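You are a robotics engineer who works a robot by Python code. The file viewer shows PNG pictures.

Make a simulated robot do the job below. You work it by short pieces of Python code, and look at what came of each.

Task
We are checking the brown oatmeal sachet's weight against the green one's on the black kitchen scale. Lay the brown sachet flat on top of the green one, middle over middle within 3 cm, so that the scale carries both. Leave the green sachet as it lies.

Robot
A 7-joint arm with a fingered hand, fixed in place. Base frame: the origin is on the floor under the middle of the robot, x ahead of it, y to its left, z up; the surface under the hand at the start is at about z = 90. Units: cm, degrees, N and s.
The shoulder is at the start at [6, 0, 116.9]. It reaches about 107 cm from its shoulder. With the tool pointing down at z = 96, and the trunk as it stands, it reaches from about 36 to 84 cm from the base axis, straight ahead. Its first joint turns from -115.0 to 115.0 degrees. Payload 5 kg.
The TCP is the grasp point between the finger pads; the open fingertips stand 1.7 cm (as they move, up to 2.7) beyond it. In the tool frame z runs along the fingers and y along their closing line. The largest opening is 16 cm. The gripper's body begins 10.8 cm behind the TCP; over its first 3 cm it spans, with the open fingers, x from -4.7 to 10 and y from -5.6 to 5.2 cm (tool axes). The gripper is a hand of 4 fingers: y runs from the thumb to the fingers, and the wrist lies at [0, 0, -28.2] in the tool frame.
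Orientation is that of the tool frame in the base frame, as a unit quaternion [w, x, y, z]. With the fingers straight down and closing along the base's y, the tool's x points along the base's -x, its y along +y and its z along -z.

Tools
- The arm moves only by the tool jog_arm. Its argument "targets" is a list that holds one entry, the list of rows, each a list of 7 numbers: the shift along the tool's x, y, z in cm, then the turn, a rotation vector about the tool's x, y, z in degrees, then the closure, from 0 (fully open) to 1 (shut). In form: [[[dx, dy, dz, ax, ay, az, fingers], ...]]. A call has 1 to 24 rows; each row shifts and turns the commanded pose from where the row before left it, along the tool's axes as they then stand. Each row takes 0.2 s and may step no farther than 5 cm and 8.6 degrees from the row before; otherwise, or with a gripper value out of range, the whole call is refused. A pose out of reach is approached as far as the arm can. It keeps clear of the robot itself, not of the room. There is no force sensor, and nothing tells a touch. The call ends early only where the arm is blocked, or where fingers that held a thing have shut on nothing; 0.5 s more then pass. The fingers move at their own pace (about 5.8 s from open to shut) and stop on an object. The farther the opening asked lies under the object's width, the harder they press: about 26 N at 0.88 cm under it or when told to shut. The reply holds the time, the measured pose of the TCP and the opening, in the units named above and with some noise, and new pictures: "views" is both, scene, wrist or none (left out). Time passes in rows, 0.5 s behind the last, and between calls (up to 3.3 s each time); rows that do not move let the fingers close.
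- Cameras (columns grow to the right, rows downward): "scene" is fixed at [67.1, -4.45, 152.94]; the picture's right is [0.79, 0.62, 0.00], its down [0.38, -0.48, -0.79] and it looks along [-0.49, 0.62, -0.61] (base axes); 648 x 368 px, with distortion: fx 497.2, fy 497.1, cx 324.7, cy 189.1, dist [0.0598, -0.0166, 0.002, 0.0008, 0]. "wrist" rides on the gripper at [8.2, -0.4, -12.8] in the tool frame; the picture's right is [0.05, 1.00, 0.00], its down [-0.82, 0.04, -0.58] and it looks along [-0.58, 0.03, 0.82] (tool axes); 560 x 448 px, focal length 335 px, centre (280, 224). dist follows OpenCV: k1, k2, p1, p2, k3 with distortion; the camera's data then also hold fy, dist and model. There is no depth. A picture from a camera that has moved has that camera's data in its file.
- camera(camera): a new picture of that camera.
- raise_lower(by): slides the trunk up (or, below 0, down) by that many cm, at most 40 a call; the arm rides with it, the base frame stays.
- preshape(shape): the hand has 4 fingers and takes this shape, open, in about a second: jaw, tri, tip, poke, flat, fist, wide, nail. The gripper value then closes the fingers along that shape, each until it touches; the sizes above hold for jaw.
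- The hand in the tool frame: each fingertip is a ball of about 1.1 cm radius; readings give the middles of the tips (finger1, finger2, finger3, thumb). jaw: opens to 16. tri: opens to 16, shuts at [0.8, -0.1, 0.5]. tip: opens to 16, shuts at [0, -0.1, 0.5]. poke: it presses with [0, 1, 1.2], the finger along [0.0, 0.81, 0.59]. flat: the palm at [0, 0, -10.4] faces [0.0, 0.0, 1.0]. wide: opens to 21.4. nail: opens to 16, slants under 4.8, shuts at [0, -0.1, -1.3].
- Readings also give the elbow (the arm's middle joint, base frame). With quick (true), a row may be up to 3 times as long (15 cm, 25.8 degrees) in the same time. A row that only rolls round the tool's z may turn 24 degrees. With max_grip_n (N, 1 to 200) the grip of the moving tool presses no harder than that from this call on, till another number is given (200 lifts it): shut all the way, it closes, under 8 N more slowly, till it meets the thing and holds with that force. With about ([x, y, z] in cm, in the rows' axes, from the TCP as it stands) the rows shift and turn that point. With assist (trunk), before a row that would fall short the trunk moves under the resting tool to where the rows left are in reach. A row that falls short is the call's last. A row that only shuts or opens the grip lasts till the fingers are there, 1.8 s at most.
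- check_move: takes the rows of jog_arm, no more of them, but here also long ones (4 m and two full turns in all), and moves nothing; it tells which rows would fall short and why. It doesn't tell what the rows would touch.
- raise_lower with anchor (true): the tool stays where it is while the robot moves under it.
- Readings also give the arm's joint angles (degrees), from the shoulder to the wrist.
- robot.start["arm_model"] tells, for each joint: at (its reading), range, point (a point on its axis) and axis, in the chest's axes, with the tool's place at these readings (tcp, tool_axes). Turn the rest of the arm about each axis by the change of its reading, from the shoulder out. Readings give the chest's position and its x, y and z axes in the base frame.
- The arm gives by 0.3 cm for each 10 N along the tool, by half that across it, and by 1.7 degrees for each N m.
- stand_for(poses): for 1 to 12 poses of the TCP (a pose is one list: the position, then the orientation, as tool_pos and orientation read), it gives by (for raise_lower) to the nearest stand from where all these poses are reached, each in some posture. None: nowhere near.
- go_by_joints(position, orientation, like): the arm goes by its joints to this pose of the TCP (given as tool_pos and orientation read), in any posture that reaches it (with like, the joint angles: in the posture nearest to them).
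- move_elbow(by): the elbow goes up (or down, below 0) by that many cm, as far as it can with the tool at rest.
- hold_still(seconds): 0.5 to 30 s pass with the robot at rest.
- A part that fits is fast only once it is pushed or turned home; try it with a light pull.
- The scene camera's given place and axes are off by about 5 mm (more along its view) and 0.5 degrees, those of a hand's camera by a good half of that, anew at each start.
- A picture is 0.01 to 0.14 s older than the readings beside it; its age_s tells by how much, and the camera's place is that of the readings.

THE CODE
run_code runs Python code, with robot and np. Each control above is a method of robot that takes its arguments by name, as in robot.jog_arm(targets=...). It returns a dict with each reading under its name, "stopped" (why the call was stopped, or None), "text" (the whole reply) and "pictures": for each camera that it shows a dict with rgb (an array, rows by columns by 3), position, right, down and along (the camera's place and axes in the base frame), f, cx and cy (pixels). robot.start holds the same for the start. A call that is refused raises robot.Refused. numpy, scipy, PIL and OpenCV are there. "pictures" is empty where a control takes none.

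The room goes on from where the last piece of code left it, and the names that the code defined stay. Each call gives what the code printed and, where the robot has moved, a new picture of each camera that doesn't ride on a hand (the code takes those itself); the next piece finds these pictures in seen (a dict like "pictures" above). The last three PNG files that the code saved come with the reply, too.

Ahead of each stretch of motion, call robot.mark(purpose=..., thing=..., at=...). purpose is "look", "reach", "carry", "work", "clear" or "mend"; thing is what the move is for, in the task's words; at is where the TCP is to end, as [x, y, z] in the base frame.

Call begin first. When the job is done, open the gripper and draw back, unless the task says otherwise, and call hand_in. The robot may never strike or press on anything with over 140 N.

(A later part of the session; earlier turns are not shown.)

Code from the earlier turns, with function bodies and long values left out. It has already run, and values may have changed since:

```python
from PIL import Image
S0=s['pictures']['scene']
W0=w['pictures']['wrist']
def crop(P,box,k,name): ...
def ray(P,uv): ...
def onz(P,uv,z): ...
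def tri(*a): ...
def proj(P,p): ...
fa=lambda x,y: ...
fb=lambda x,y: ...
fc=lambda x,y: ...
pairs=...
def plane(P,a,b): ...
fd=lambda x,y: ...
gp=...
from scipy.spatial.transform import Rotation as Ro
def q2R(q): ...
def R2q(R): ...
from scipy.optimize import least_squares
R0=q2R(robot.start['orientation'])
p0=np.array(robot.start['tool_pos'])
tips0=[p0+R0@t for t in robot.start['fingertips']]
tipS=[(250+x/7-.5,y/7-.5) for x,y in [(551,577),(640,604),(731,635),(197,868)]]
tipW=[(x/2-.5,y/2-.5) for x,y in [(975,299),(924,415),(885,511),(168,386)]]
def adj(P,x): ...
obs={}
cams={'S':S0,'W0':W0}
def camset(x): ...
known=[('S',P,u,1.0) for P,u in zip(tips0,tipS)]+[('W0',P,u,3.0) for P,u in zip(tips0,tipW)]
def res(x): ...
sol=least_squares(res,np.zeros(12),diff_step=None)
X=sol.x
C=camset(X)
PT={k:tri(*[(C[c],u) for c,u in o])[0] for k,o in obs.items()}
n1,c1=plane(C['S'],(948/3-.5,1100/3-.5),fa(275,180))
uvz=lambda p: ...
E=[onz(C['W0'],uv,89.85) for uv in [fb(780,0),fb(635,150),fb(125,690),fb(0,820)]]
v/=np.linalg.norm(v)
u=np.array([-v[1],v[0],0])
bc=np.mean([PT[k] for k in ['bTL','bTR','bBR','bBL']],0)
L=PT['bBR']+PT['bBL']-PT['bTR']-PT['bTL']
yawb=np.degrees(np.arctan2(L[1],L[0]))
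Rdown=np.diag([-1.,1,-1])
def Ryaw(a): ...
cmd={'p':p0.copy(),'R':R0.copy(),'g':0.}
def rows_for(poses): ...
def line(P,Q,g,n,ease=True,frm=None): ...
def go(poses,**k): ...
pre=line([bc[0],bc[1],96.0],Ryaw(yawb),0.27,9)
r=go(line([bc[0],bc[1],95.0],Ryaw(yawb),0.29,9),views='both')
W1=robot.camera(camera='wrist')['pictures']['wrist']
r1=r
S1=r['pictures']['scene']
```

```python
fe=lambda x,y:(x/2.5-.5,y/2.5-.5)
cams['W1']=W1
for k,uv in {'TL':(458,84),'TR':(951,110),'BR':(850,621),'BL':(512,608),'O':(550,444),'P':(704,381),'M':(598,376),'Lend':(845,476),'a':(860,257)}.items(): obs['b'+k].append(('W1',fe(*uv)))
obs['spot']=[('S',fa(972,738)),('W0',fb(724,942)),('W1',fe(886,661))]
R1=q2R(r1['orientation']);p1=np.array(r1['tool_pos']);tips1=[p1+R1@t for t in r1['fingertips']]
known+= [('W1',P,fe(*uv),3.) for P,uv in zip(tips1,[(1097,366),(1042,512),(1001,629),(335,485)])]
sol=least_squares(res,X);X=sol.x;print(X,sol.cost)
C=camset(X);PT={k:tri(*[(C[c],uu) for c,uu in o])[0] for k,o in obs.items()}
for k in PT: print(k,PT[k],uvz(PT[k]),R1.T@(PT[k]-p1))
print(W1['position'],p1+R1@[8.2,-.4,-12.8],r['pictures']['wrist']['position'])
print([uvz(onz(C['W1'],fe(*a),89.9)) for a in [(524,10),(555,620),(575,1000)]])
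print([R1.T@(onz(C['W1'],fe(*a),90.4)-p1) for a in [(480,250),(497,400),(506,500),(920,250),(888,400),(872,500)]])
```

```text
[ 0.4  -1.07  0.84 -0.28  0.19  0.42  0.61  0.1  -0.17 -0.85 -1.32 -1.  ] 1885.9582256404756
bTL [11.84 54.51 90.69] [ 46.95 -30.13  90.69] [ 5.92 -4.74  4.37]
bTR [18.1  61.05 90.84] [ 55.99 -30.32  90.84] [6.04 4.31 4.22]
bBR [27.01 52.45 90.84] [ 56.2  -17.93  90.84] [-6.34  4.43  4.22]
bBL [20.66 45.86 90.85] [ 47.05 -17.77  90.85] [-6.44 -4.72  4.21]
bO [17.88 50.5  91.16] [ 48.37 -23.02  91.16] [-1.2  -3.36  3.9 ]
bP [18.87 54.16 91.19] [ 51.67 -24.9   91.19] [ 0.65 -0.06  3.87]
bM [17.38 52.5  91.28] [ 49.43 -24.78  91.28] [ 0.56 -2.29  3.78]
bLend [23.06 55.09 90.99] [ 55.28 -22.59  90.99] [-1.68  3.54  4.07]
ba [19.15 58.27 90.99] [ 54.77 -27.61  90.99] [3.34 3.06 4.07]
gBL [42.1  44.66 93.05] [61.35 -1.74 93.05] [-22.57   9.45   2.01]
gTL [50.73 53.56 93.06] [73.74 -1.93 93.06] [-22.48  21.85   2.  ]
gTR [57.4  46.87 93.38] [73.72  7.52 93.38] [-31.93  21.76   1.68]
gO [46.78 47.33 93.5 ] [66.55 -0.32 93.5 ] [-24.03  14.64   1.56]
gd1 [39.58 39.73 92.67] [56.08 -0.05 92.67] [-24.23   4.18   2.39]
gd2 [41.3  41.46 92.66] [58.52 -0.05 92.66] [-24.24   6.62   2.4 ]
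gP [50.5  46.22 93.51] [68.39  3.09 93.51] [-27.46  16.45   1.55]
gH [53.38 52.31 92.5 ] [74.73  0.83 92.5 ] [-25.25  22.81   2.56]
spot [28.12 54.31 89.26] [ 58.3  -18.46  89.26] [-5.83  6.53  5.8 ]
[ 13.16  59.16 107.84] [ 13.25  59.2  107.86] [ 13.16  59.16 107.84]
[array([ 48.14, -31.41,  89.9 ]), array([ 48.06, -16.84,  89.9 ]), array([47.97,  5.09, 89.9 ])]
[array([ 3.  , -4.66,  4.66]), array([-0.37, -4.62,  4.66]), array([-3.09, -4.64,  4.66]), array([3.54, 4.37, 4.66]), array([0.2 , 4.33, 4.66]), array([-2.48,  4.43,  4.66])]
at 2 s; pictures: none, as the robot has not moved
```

```python
sp=obs.pop('spot')
sol=least_squares(res,np.zeros(12));X=sol.x;print(X,sol.cost)
C=camset(X);PT={k:tri(*[(C[c],uu) for c,uu in o])[0] for k,o in obs.items()}
for k in PT: print(k,PT[k],uvz(PT[k]),R1.T@(PT[k]-p1))
print('spot',tri(*[(C[c],uu) for c,uu in sp[1:]]))
print([uvz(onz(C['W1'],fe(*a),89.9)) for a in [(524,10),(555,620),(575,1000)]])
print([R1.T@(onz(C['W1'],fe(*a),90.5)-p1) for a in [(480,250),(497,400),(506,500),(920,250),(888,400),(872,500)]])
for i in range(4): print(robot.camera(camera='wrist')['pictures']['wrist']['position'])
```

```text
[ 0.62 -0.51 -0.52 -0.05  0.05  0.71  0.06  0.07 -0.32 -0.57 -0.03 -0.17] 22.217475402655452
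bTL [11.6  54.64 90.36] [ 46.87 -30.38  90.36] [ 6.18 -4.81  4.7 ]
bTR [17.99 61.28 90.46] [ 56.08 -30.56  90.46] [6.28 4.4  4.6 ]
bBR [27.02 52.53 90.44] [ 56.27 -17.99  90.44] [-6.29  4.49  4.62]
bBL [20.51 45.91 90.4 ] [ 46.99 -17.92  90.4 ] [-6.29 -4.79  4.66]
bO [17.71 50.58 90.79] [ 48.31 -23.2   90.79] [-1.02 -3.42  4.27]
bP [18.74 54.26 90.82] [ 51.65 -25.07  90.82] [ 0.82 -0.07  4.24]
bM [17.21 52.59 90.92] [ 49.38 -24.96  90.92] [ 0.74 -2.34  4.14]
bLend [23.01 55.2  90.61] [ 55.33 -22.71  90.61] [-1.57  3.59  4.45]
ba [19.05 58.44 90.61] [ 54.82 -27.8   90.61] [3.53 3.11 4.45]
gBL [42.23 44.81 92.2 ] [61.55 -1.76 92.2 ] [-22.56   9.66   2.86]
gTL [51.1  53.8  92.27] [74.18 -1.83 92.27] [-22.58  22.29   2.79]
gTR [57.88 47.04 92.41] [74.18  7.74 92.41] [-32.15  22.22   2.65]
gO [47.03 47.5  92.66] [66.85 -0.26 92.66] [-24.09  14.94   2.4 ]
gd1 [39.62 39.85 91.75] [56.2  -0.11 91.75] [-24.17   4.29   3.31]
gd2 [41.39 41.6  91.75] [58.68 -0.09 91.75] [-24.21   6.77   3.31]
gP [50.82 46.38 92.61] [68.72  3.21 92.61] [-27.58  16.79   2.45]
gH [53.8  52.55 91.65] [75.19  0.96 91.65] [-25.38  23.28   3.41]
spot (array([ 18.48,  57.42, 102.68]), [np.float64(0.5121452993494404), np.float64(0.5121452993494491)])
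[array([ 48.07, -31.6 ,  89.9 ]), array([ 48.02, -17.11,  89.9 ]), array([47.99,  4.41, 89.9 ])]
[array([ 3.23, -4.7 ,  4.56]), array([-0.11, -4.65,  4.56]), array([-2.79, -4.67,  4.56]), array([3.71, 4.32, 4.56]), array([0.37, 4.27, 4.56]), array([-2.31,  4.37,  4.56])]
[ 13.16  59.16 107.84]
[ 13.16  59.16 107.84]
[ 13.16  59.16 107.84]
[ 13.16  59.16 107.84]
at 2 s; pictures: none, as the robot has not moved
```

```python
Rg=Ryaw(yawb)@Ro.from_euler('x',-5,degrees=True).as_matrix()
print(Rg[:,1])
assert Rg[2,1]>0
pg=cmd['p']-0.2*u;pg[2]=91.15
robot.mark(purpose='reach',thing='brown oatmeal sachet',at=[float(a) for a in pg])
r=go(line(pg,Rg,0.35,6),views='both')
def show(box=(240,110,400,270),k=7):
    global Wn,Sn
    Wn=robot.camera(camera='wrist')['pictures']['wrist'];Sn=robot.camera(camera='scene')['pictures']['scene']
    Image.fromarray(Wn['rgb']).resize((1400,1120),Image.BICUBIC).save('w.png');crop(Sn,box,k,'a.png')
def tipsof(r):
    R=q2R(r['orientation']);return np.array([np.array(r['tool_pos'])+R@t for t in r['fingertips']])
show();print(np.array([uvz(t) for t in tipsof(r)]));W2=Wn;r2=r
print(np.degrees(Ro.from_matrix(cmd['R'].T@q2R(r['orientation'])).as_rotvec()))
```

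```text
[0.7  0.71 0.09]
time_s: 4.0
tool_pos: [19.15, 53.56, 91.3]
orientation: [0.017, 0.377, 0.925, 0.042]
gripper_width: 10.28
shape: jaw
fingertips: [[3.0, 6.14, 0.69], [-0.04, 6.2, 0.64], [-3.09, 6.19, 0.69], [0.05, -6.39, 0.36]]
joint angles: [-75.8, 33.7, 2.2, 106.3, -17.4, 41.7, 26.4]
elbow: [11.86, 24.2, 146.72]
joints allow a turn about the tool's z of: [160.0, -230.0]
trunk travel left (down, up): [-77.8, 21.2]
chest position: [0.06, 0.01, 116.88]
chest axes: [[1.0, 0.0, -0.0001], [0.0, 1.0, -0.0002], [0.0001, 0.0002, 1.0]]
stopped None cmd [19.04 53.64 91.15] err [ 0.11 -0.08  0.15]
[[ 57.58 -27.35  91.17]
 [ 57.67 -24.31  91.22]
 [ 57.7  -21.26  91.17]
 [ 45.11 -24.27  90.36]]
[-0.19  0.01  0.02]
at 4 s; pictures: scene, w.png, a.png
```

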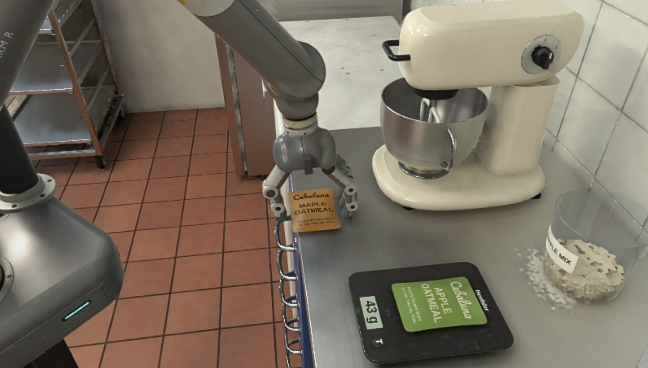

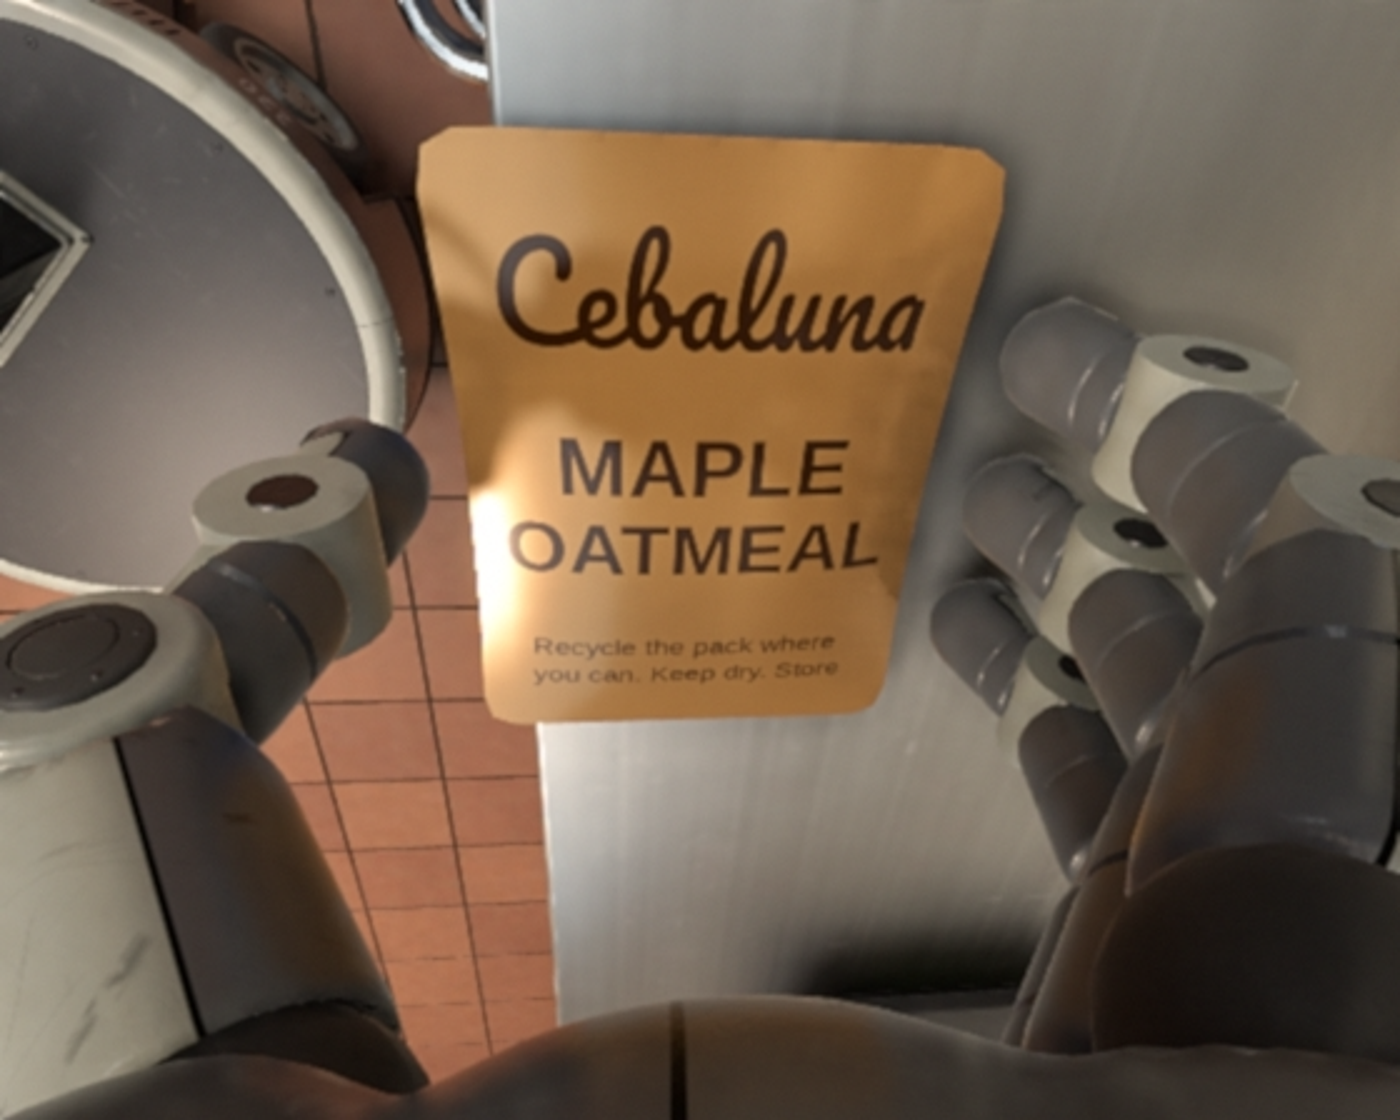

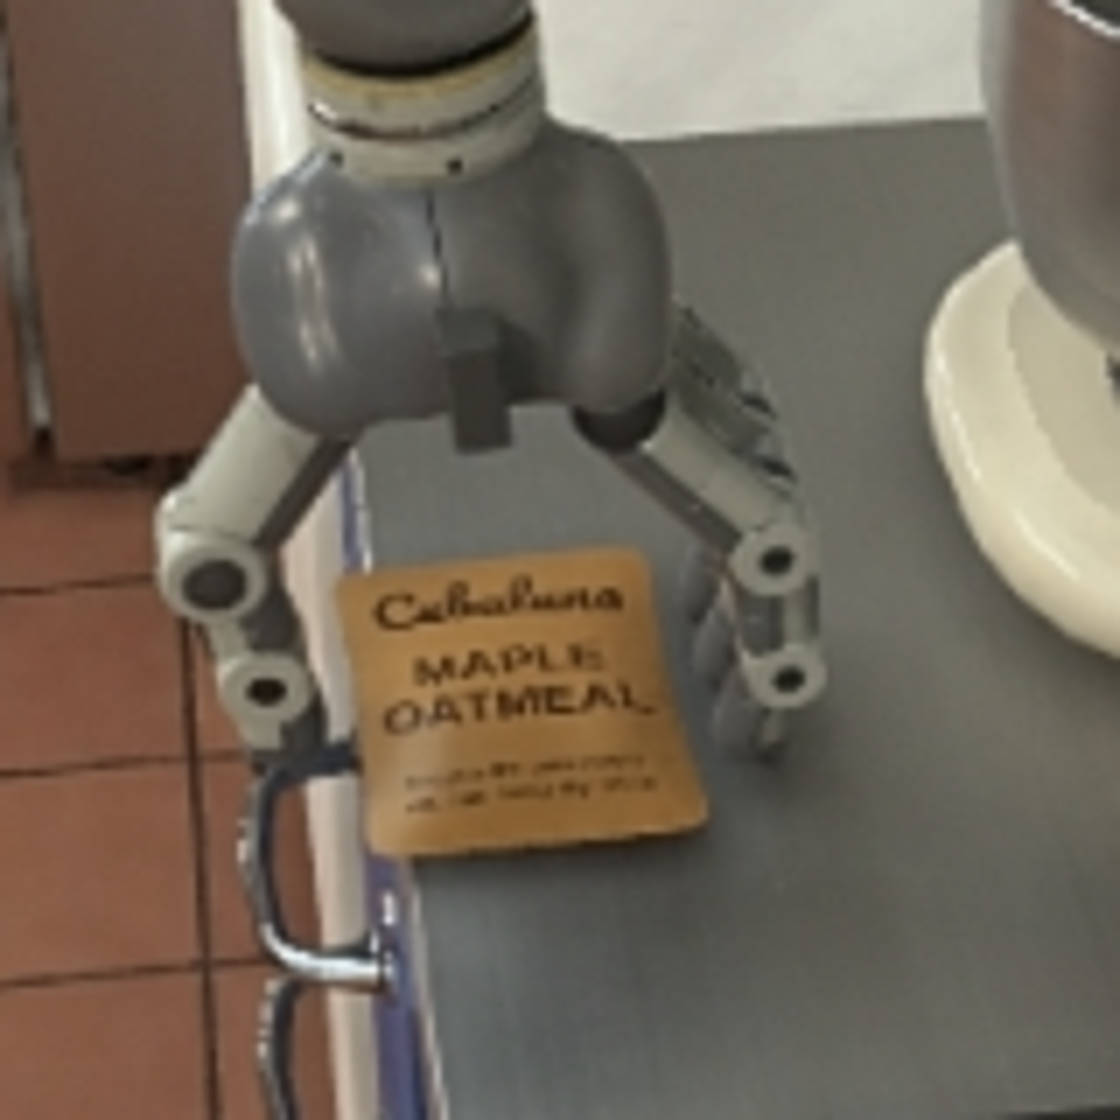

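```python
r=go([(cmd['p'],cmd['R'],0.50)],max_grip_n=5)
show();print(np.array([uvz(t) for t in tipsof(r)]));W3=Wn;r3=r
print(np.degrees(Ro.from_matrix(cmd['R'].T@q2R(r['orientation'])).as_rotvec()))
```

```text
time_s: 5.1
tool_pos: [19.17, 53.57, 91.35]
orientation: [0.016, 0.377, 0.925, 0.043]
gripper_width: 9.35
shape: jaw
fingertips: [[3.03, 5.66, 0.59], [0.01, 5.74, 0.62], [-2.99, 5.73, 0.59], [0.06, -5.71, 0.36]]
joint angles: [-75.8, 33.6, 2.2, 106.3, -17.4, 41.7, 26.4]
elbow: [11.86, 24.2, 146.72]
joints allow a turn about the tool's z of: [160.0, -230.0]
trunk travel left (down, up): [-77.8, 21.2]
chest position: [0.05, 0.01, 116.88]
chest axes: [[1.0, 0.0, 0.0], [0.0, 1.0, -0.0002], [0.0, 0.0002, 1.0]]
stopped None cmd [19.04 53.64 91.15] err [ 0.13 -0.07  0.2 ]
[[ 57.12 -27.36  91.29]
 [ 57.23 -24.35  91.26]
 [ 57.25 -21.34  91.28]
 [ 45.81 -24.28  90.47]]
[-0.26  0.16  0.03]
at 5 s; pictures: scene, w.png, a.png
```

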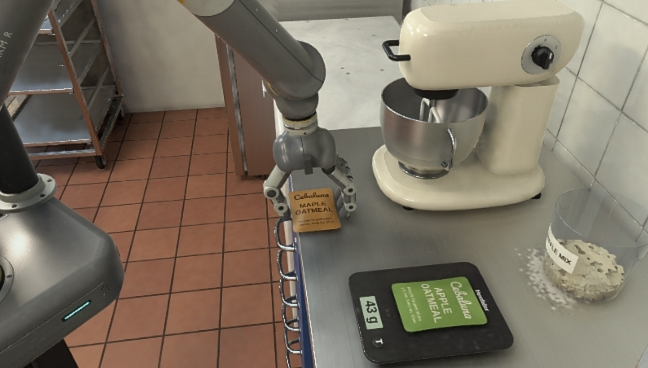

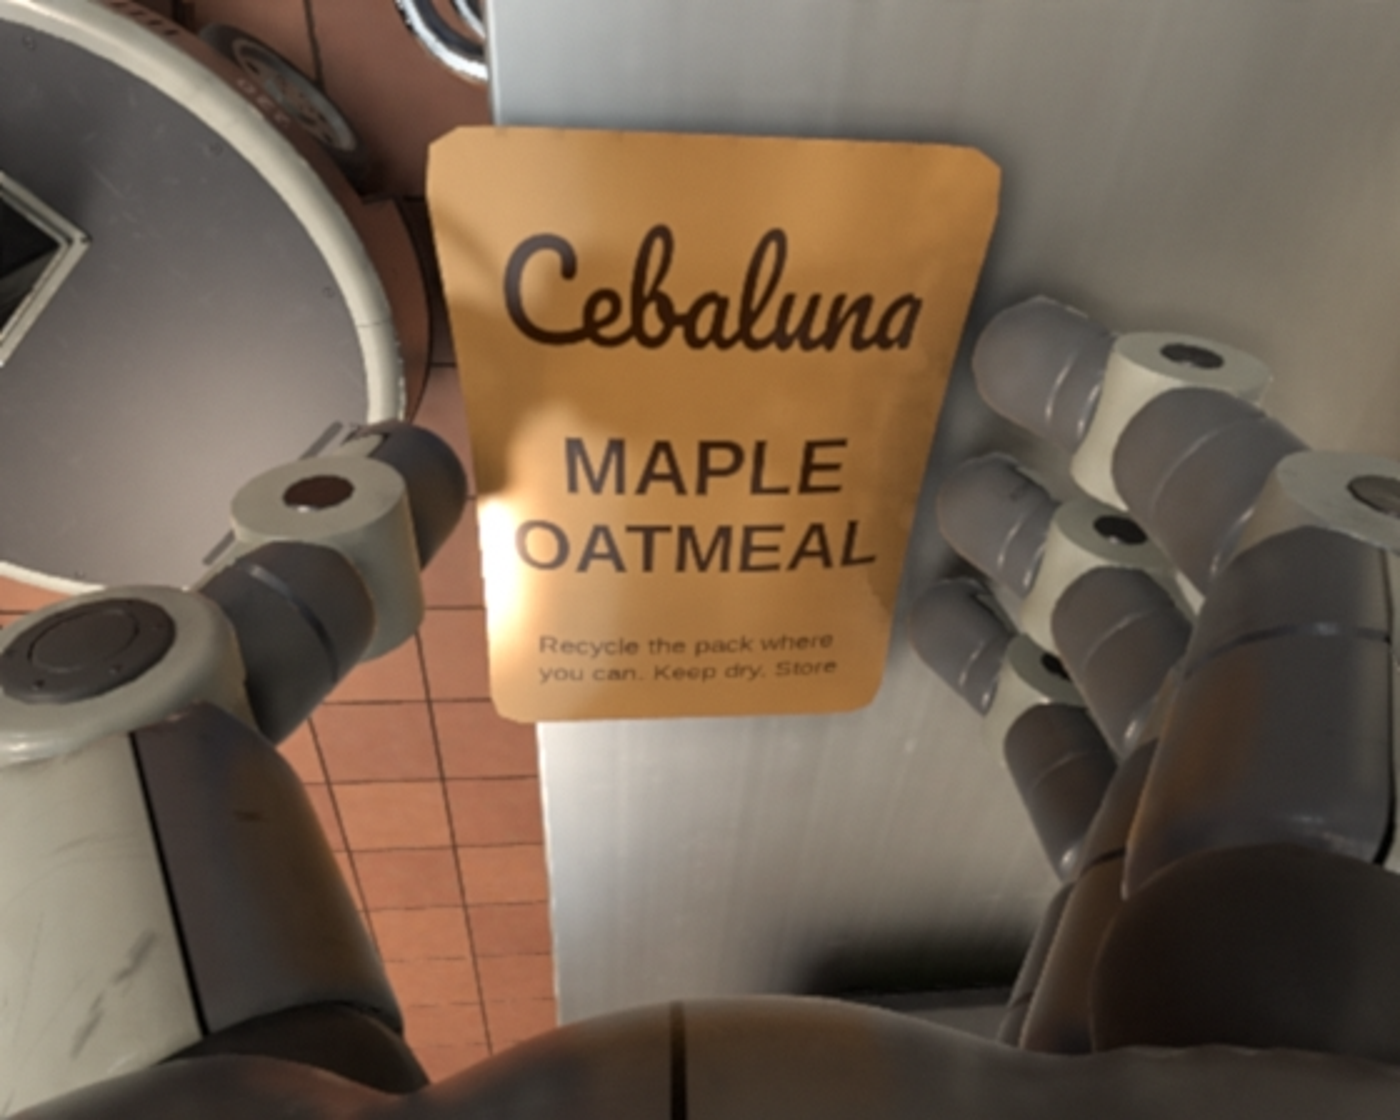

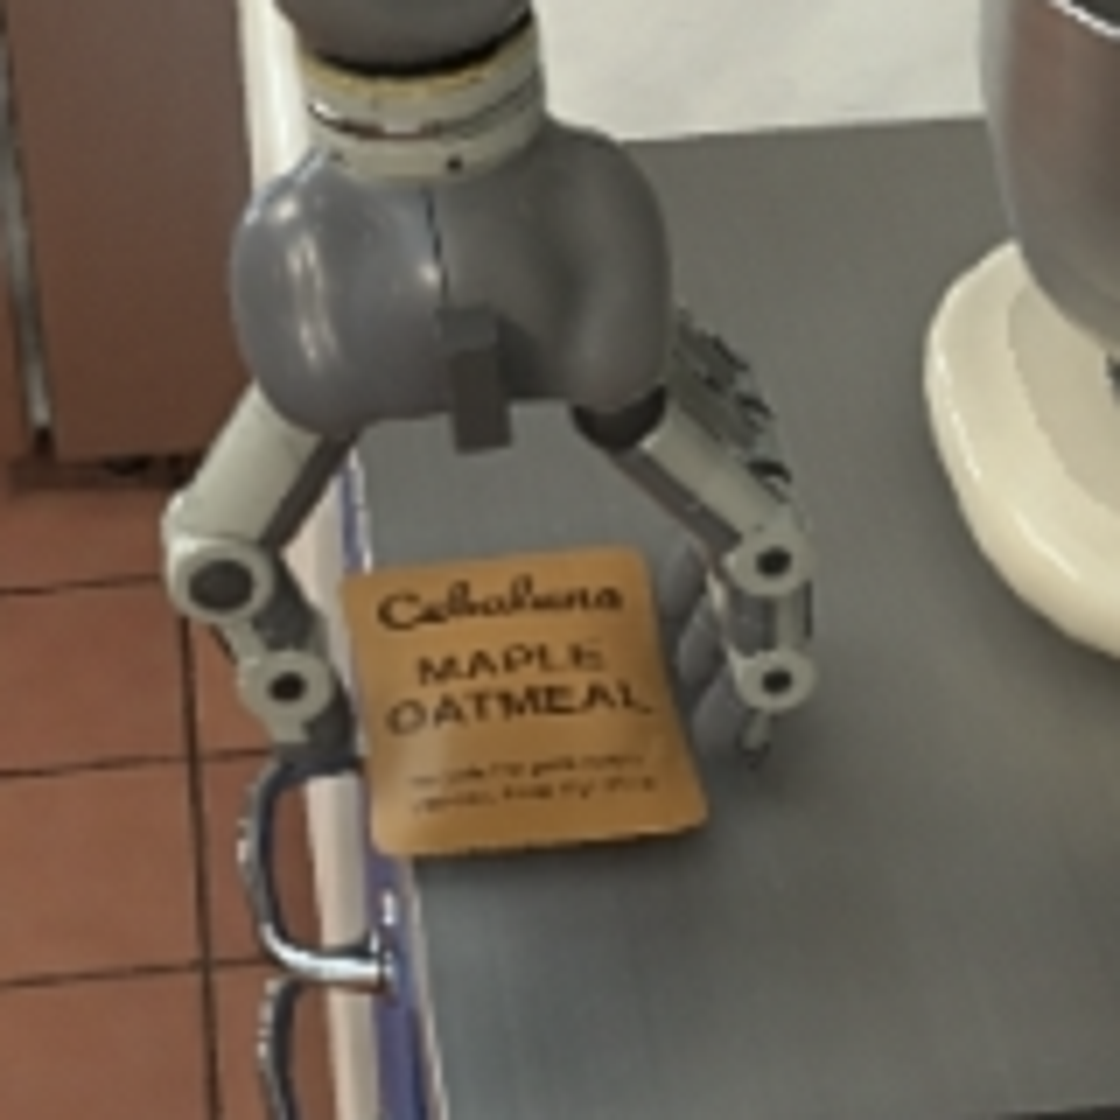

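```python
gc=(PT['gBL']+PT['gTR'])/2;print(gc)
robot.mark(purpose='carry',thing='brown oatmeal sachet',at=[float(gc[0]),float(gc[1]),94.1])
P=cmd['p'].copy();Z=np.array([0,0,1.])
r=go([(P+Z*dz+u*du+v*dv,Rg,0.5) for dz,du,dv in [(0.5,0,0),(1.2,0.1,0),(2.0,0.4,0.1),(2.8,0.9,0.4),(3.6,1.6,0.9)]])
show();print(np.array([uvz(t) for t in tipsof(r)]));W4=Wn;S4=Sn;r4=r
```

```text
[50.06 45.92 92.31]
time_s: 6.6
tool_pos: [20.87, 54.1, 94.95]
orientation: [0.016, 0.378, 0.925, 0.04]
gripper_width: 8.6
shape: jaw
fingertips: [[2.96, 5.56, 0.63], [-0.04, 5.61, 0.64], [-3.0, 5.51, 0.51], [0.1, -5.54, 0.42]]
joint angles: [-73.7, 31.0, 2.7, 104.1, -18.2, 47.5, 22.2]
elbow: [12.48, 22.33, 147.88]
joints allow a turn about the tool's z of: [180.0, -220.0]
trunk travel left (down, up): [-77.8, 21.2]
chest position: [0.04, 0.0, 116.88]
chest axes: [[1.0, 0.0, 0.0001], [0.0, 1.0, -0.0002], [-0.0001, 0.0002, 1.0]]
stopped None cmd [20.81 54.14 94.75] err [ 0.06 -0.04  0.2 ]
[[ 58.6  -26.45  94.8 ]
 [ 58.68 -23.45  94.8 ]
 [ 58.59 -20.49  94.91]
 [ 47.55 -23.5   94.05]]
at 7 s; pictures: scene, w.png, a.png
```

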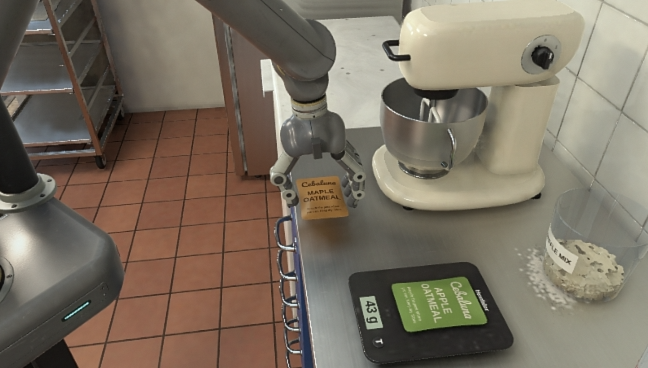

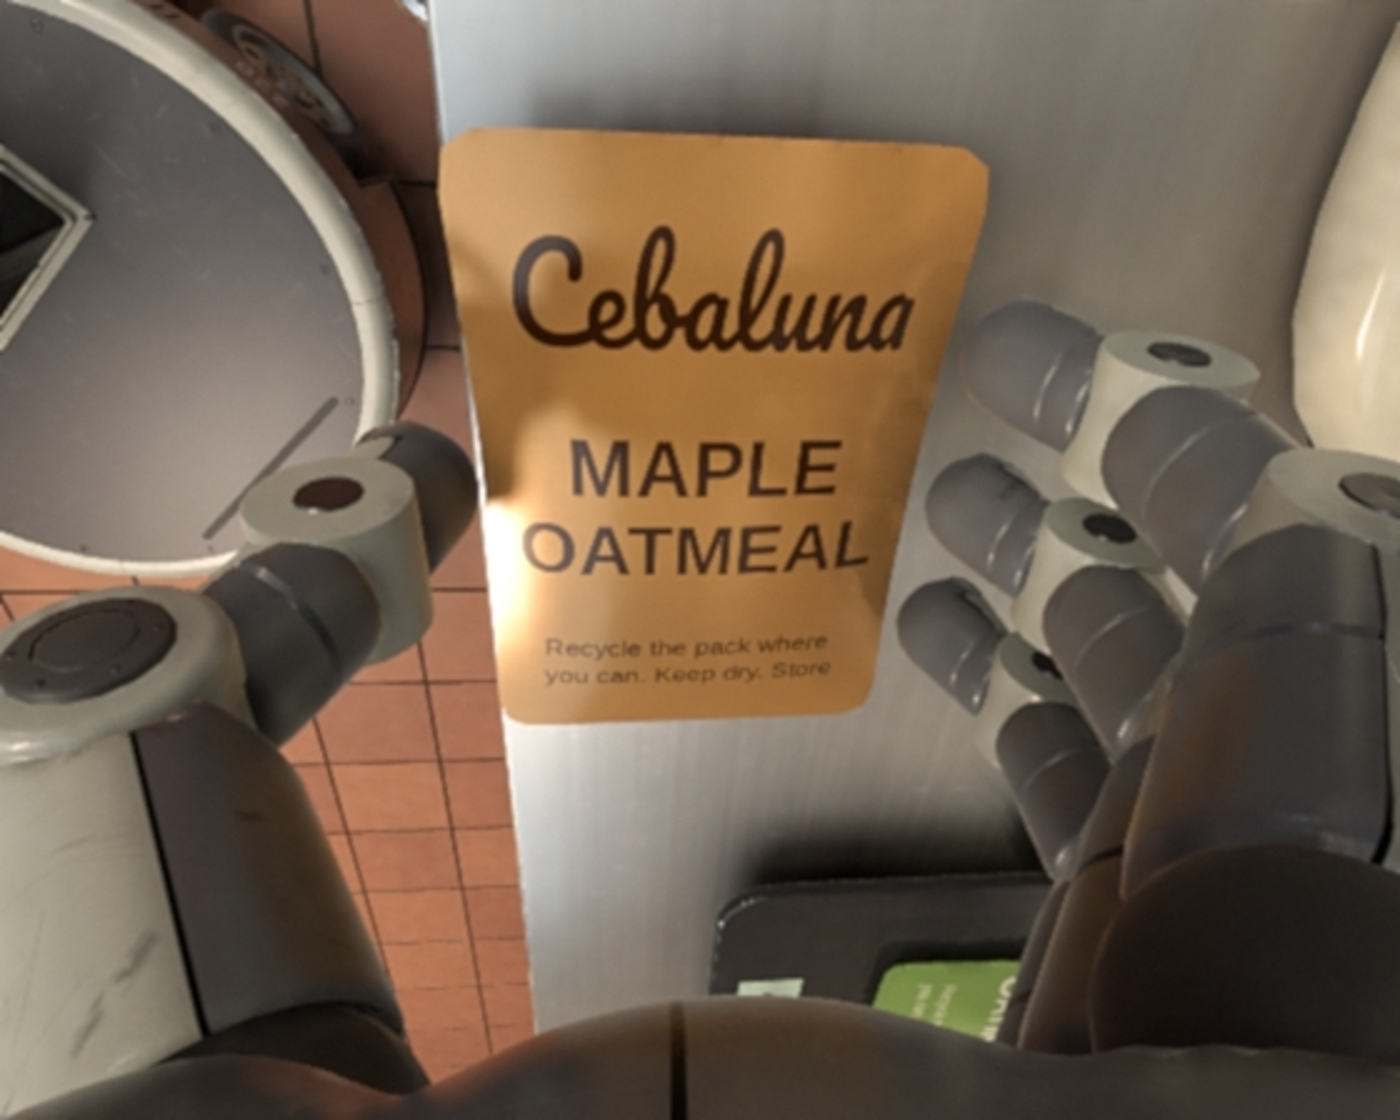

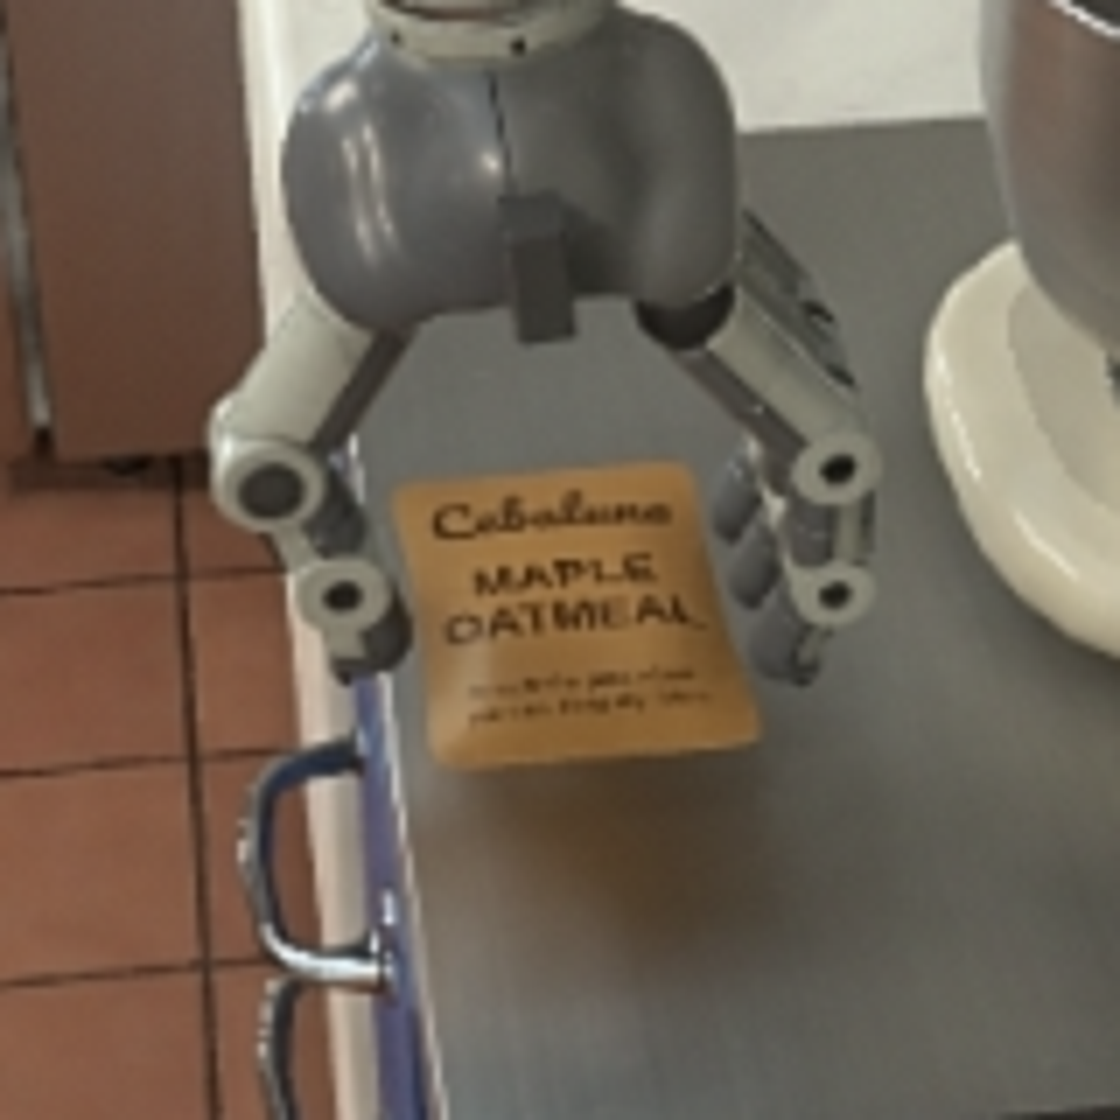

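```python
Rp=Ro.from_euler('z',89.7,degrees=True).as_matrix()@Rg
pp=np.array([gc[0]-0.15,gc[1]+0.05,95.0])
N=17
ps=line(pp,Rp,0.5,N)
ps=[(p+Z*2.0*np.sin(np.pi*(i+1)/N)**0.8 if i<N-1 else p,Q,g) for i,(p,Q,g) in enumerate(ps)]
ck=robot.check_move(targets=[rows_for(ps)])['text'];print(ck)
assert 'every row is in reach' in ck
r=go(ps)
show((335,190,535,368),6);print(np.array([uvz(t) for t in tipsof(r)]));W5=Wn;S5=Sn;r5=r
```

```text
every row is in reach
fingertips at the last pose, as now bent (base frame): [[43.9, 47.7, 95.0], [46.0, 49.8, 95.0], [48.2, 51.9, 95.0], [53.9, 42.1, 94.3]]
time_s: 10.5
tool_pos: [49.9, 46.09, 95.18]
orientation: [-0.013, -0.386, 0.921, 0.042]
gripper_width: 8.39
shape: jaw
fingertips: [[3.0, 5.33, 0.61], [-0.04, 5.33, 0.58], [-3.02, 5.25, 0.62], [-0.01, -5.38, 0.34]]
joint angles: [-29.1, 44.7, 22.7, 82.7, -30.6, 64.7, -100.1]
elbow: [31.22, 15.68, 141.79]
joints allow a turn about the tool's z of: [360.0, -80.0]
trunk travel left (down, up): [-77.8, 21.2]
chest position: [0.03, -0.01, 116.9]
chest axes: [[1.0, 0.0, 0.0002], [0.0, 1.0, 0.0], [-0.0002, 0.0, 1.0]]
stopped None cmd [49.91 45.97 95.  ] err [-0.01  0.12  0.18]
[[64.84 -2.58 95.01]
 [67.88 -2.6  95.07]
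 [70.86 -2.54 95.05]
 [67.93  8.09 94.37]]
at 10 s; pictures: scene, w.png, a.png
```

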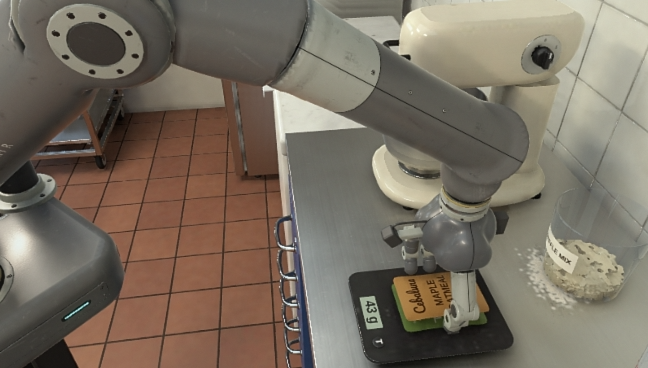

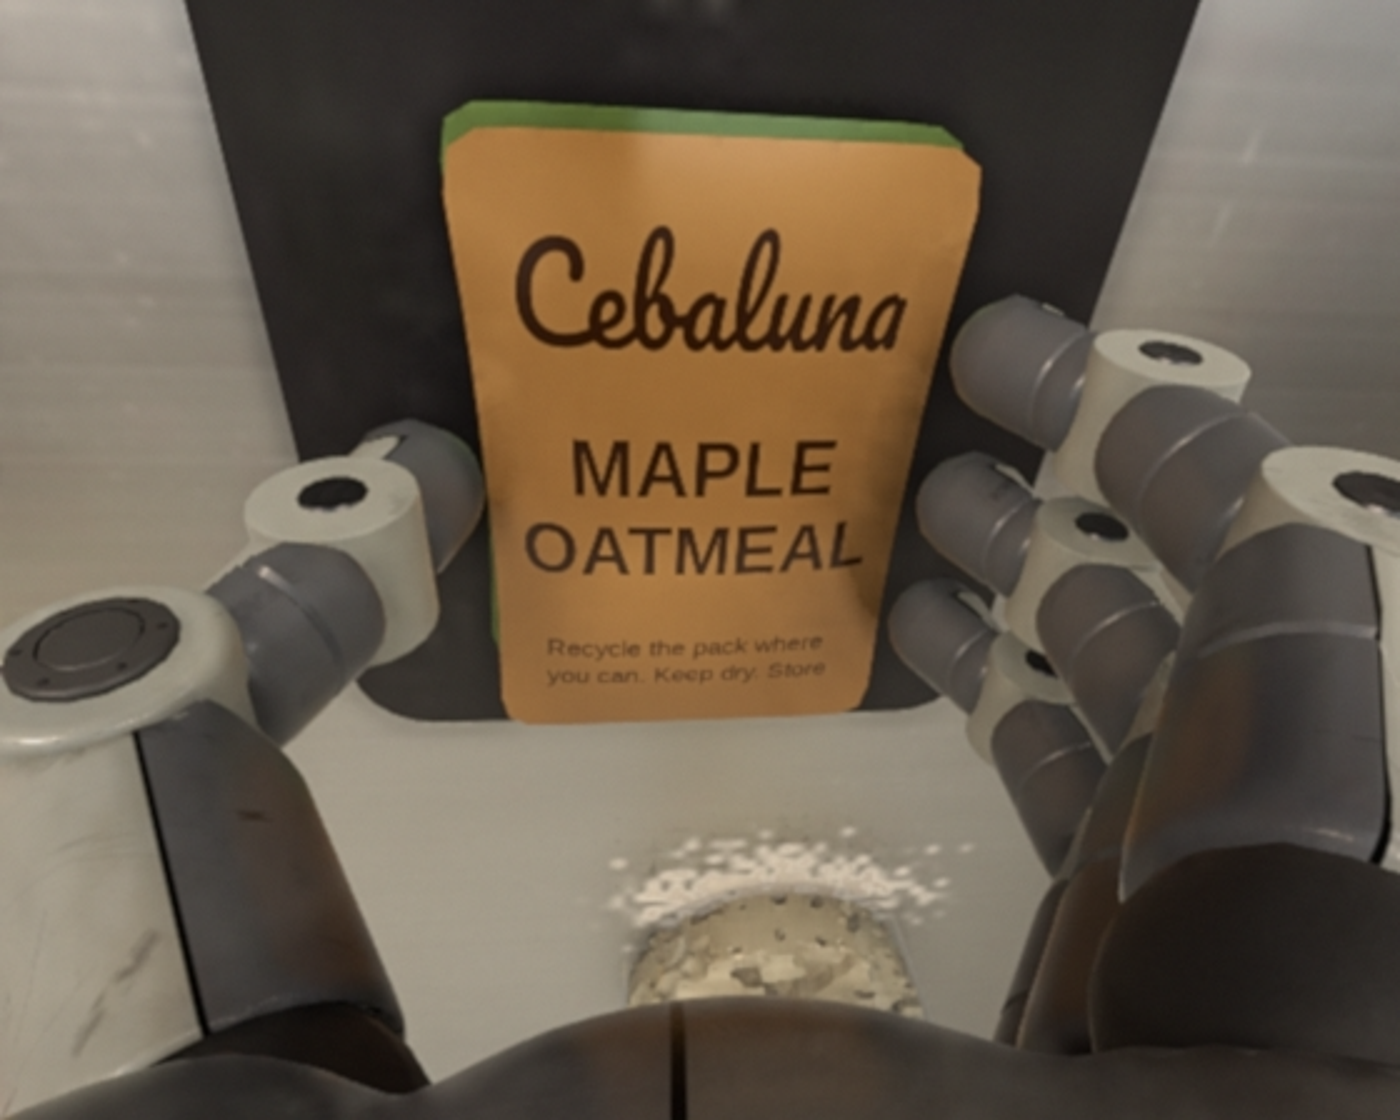

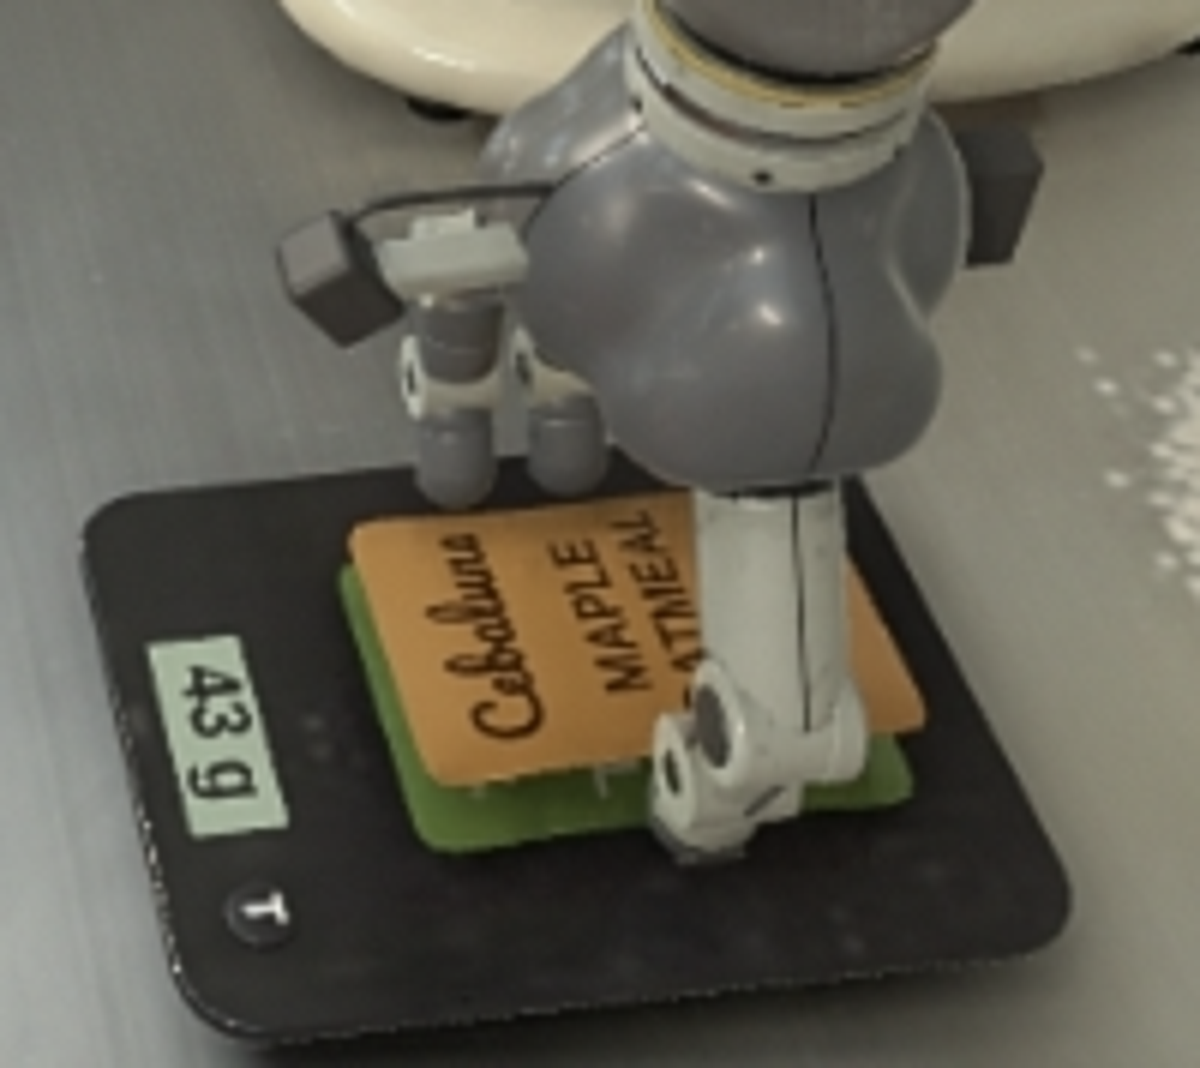

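```python
ff=lambda x,y:(335+x/6-.5,190+y/6-.5)
Wc=adj(W5,X[6:]);Sc=C['S']
for nm,a,b in [('g near thumb',fc(500,582),fe(438,98)),('g near fingers',fc(388,237),fe(972,128)),('b thumb',ff(432,790),fe(438,125)),('b fingers',ff(343,522),fe(988,150))]:
    p,e=tri((Sc,a),(Wc,b));print(nm,uvz(p),np.array(e))
```

```text
g near thumb [61.8   7.29 91.65] [0.1 0.1]
g near fingers [61.7  -2.1  91.85] [0.03 0.03]
b thumb [61.82  6.93 93.85] [0.07 0.07]
b fingers [61.69 -1.57 94.05] [0.04 0.04]
at 10 s; pictures: none, as the robot has not moved
```

```python
pl=cmd['p']+0.1*v;pl[2]=93.85
robot.mark(purpose='carry',thing='brown oatmeal sachet',at=[float(a) for a in pl])
r=go(line(pl,Rp,0.5,3))
show((335,190,535,368),6)
```

```text
time_s: 11.3
tool_pos: [50.15, 45.84, 94.11]
orientation: [-0.014, -0.385, 0.922, 0.043]
gripper_width: 8.38
shape: jaw
fingertips: [[3.0, 5.33, 0.61], [-0.04, 5.33, 0.58], [-3.02, 5.25, 0.62], [-0.01, -5.38, 0.34]]
joint angles: [-29.1, 45.6, 22.5, 82.8, -30.5, 63.5, -99.6]
elbow: [31.56, 15.91, 141.38]
joints allow a turn about the tool's z of: [360.0, -80.0]
trunk travel left (down, up): [-77.8, 21.2]
chest position: [0.05, -0.01, 116.91]
chest axes: [[1.0, 0.0, 0.0], [0.0, 1.0, -0.0001], [0.0, 0.0001, 1.0]]
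stopped None cmd [49.98 45.9  93.85] err [ 0.17 -0.06  0.26]
at 11 s; pictures: scene, w.png, a.png
```

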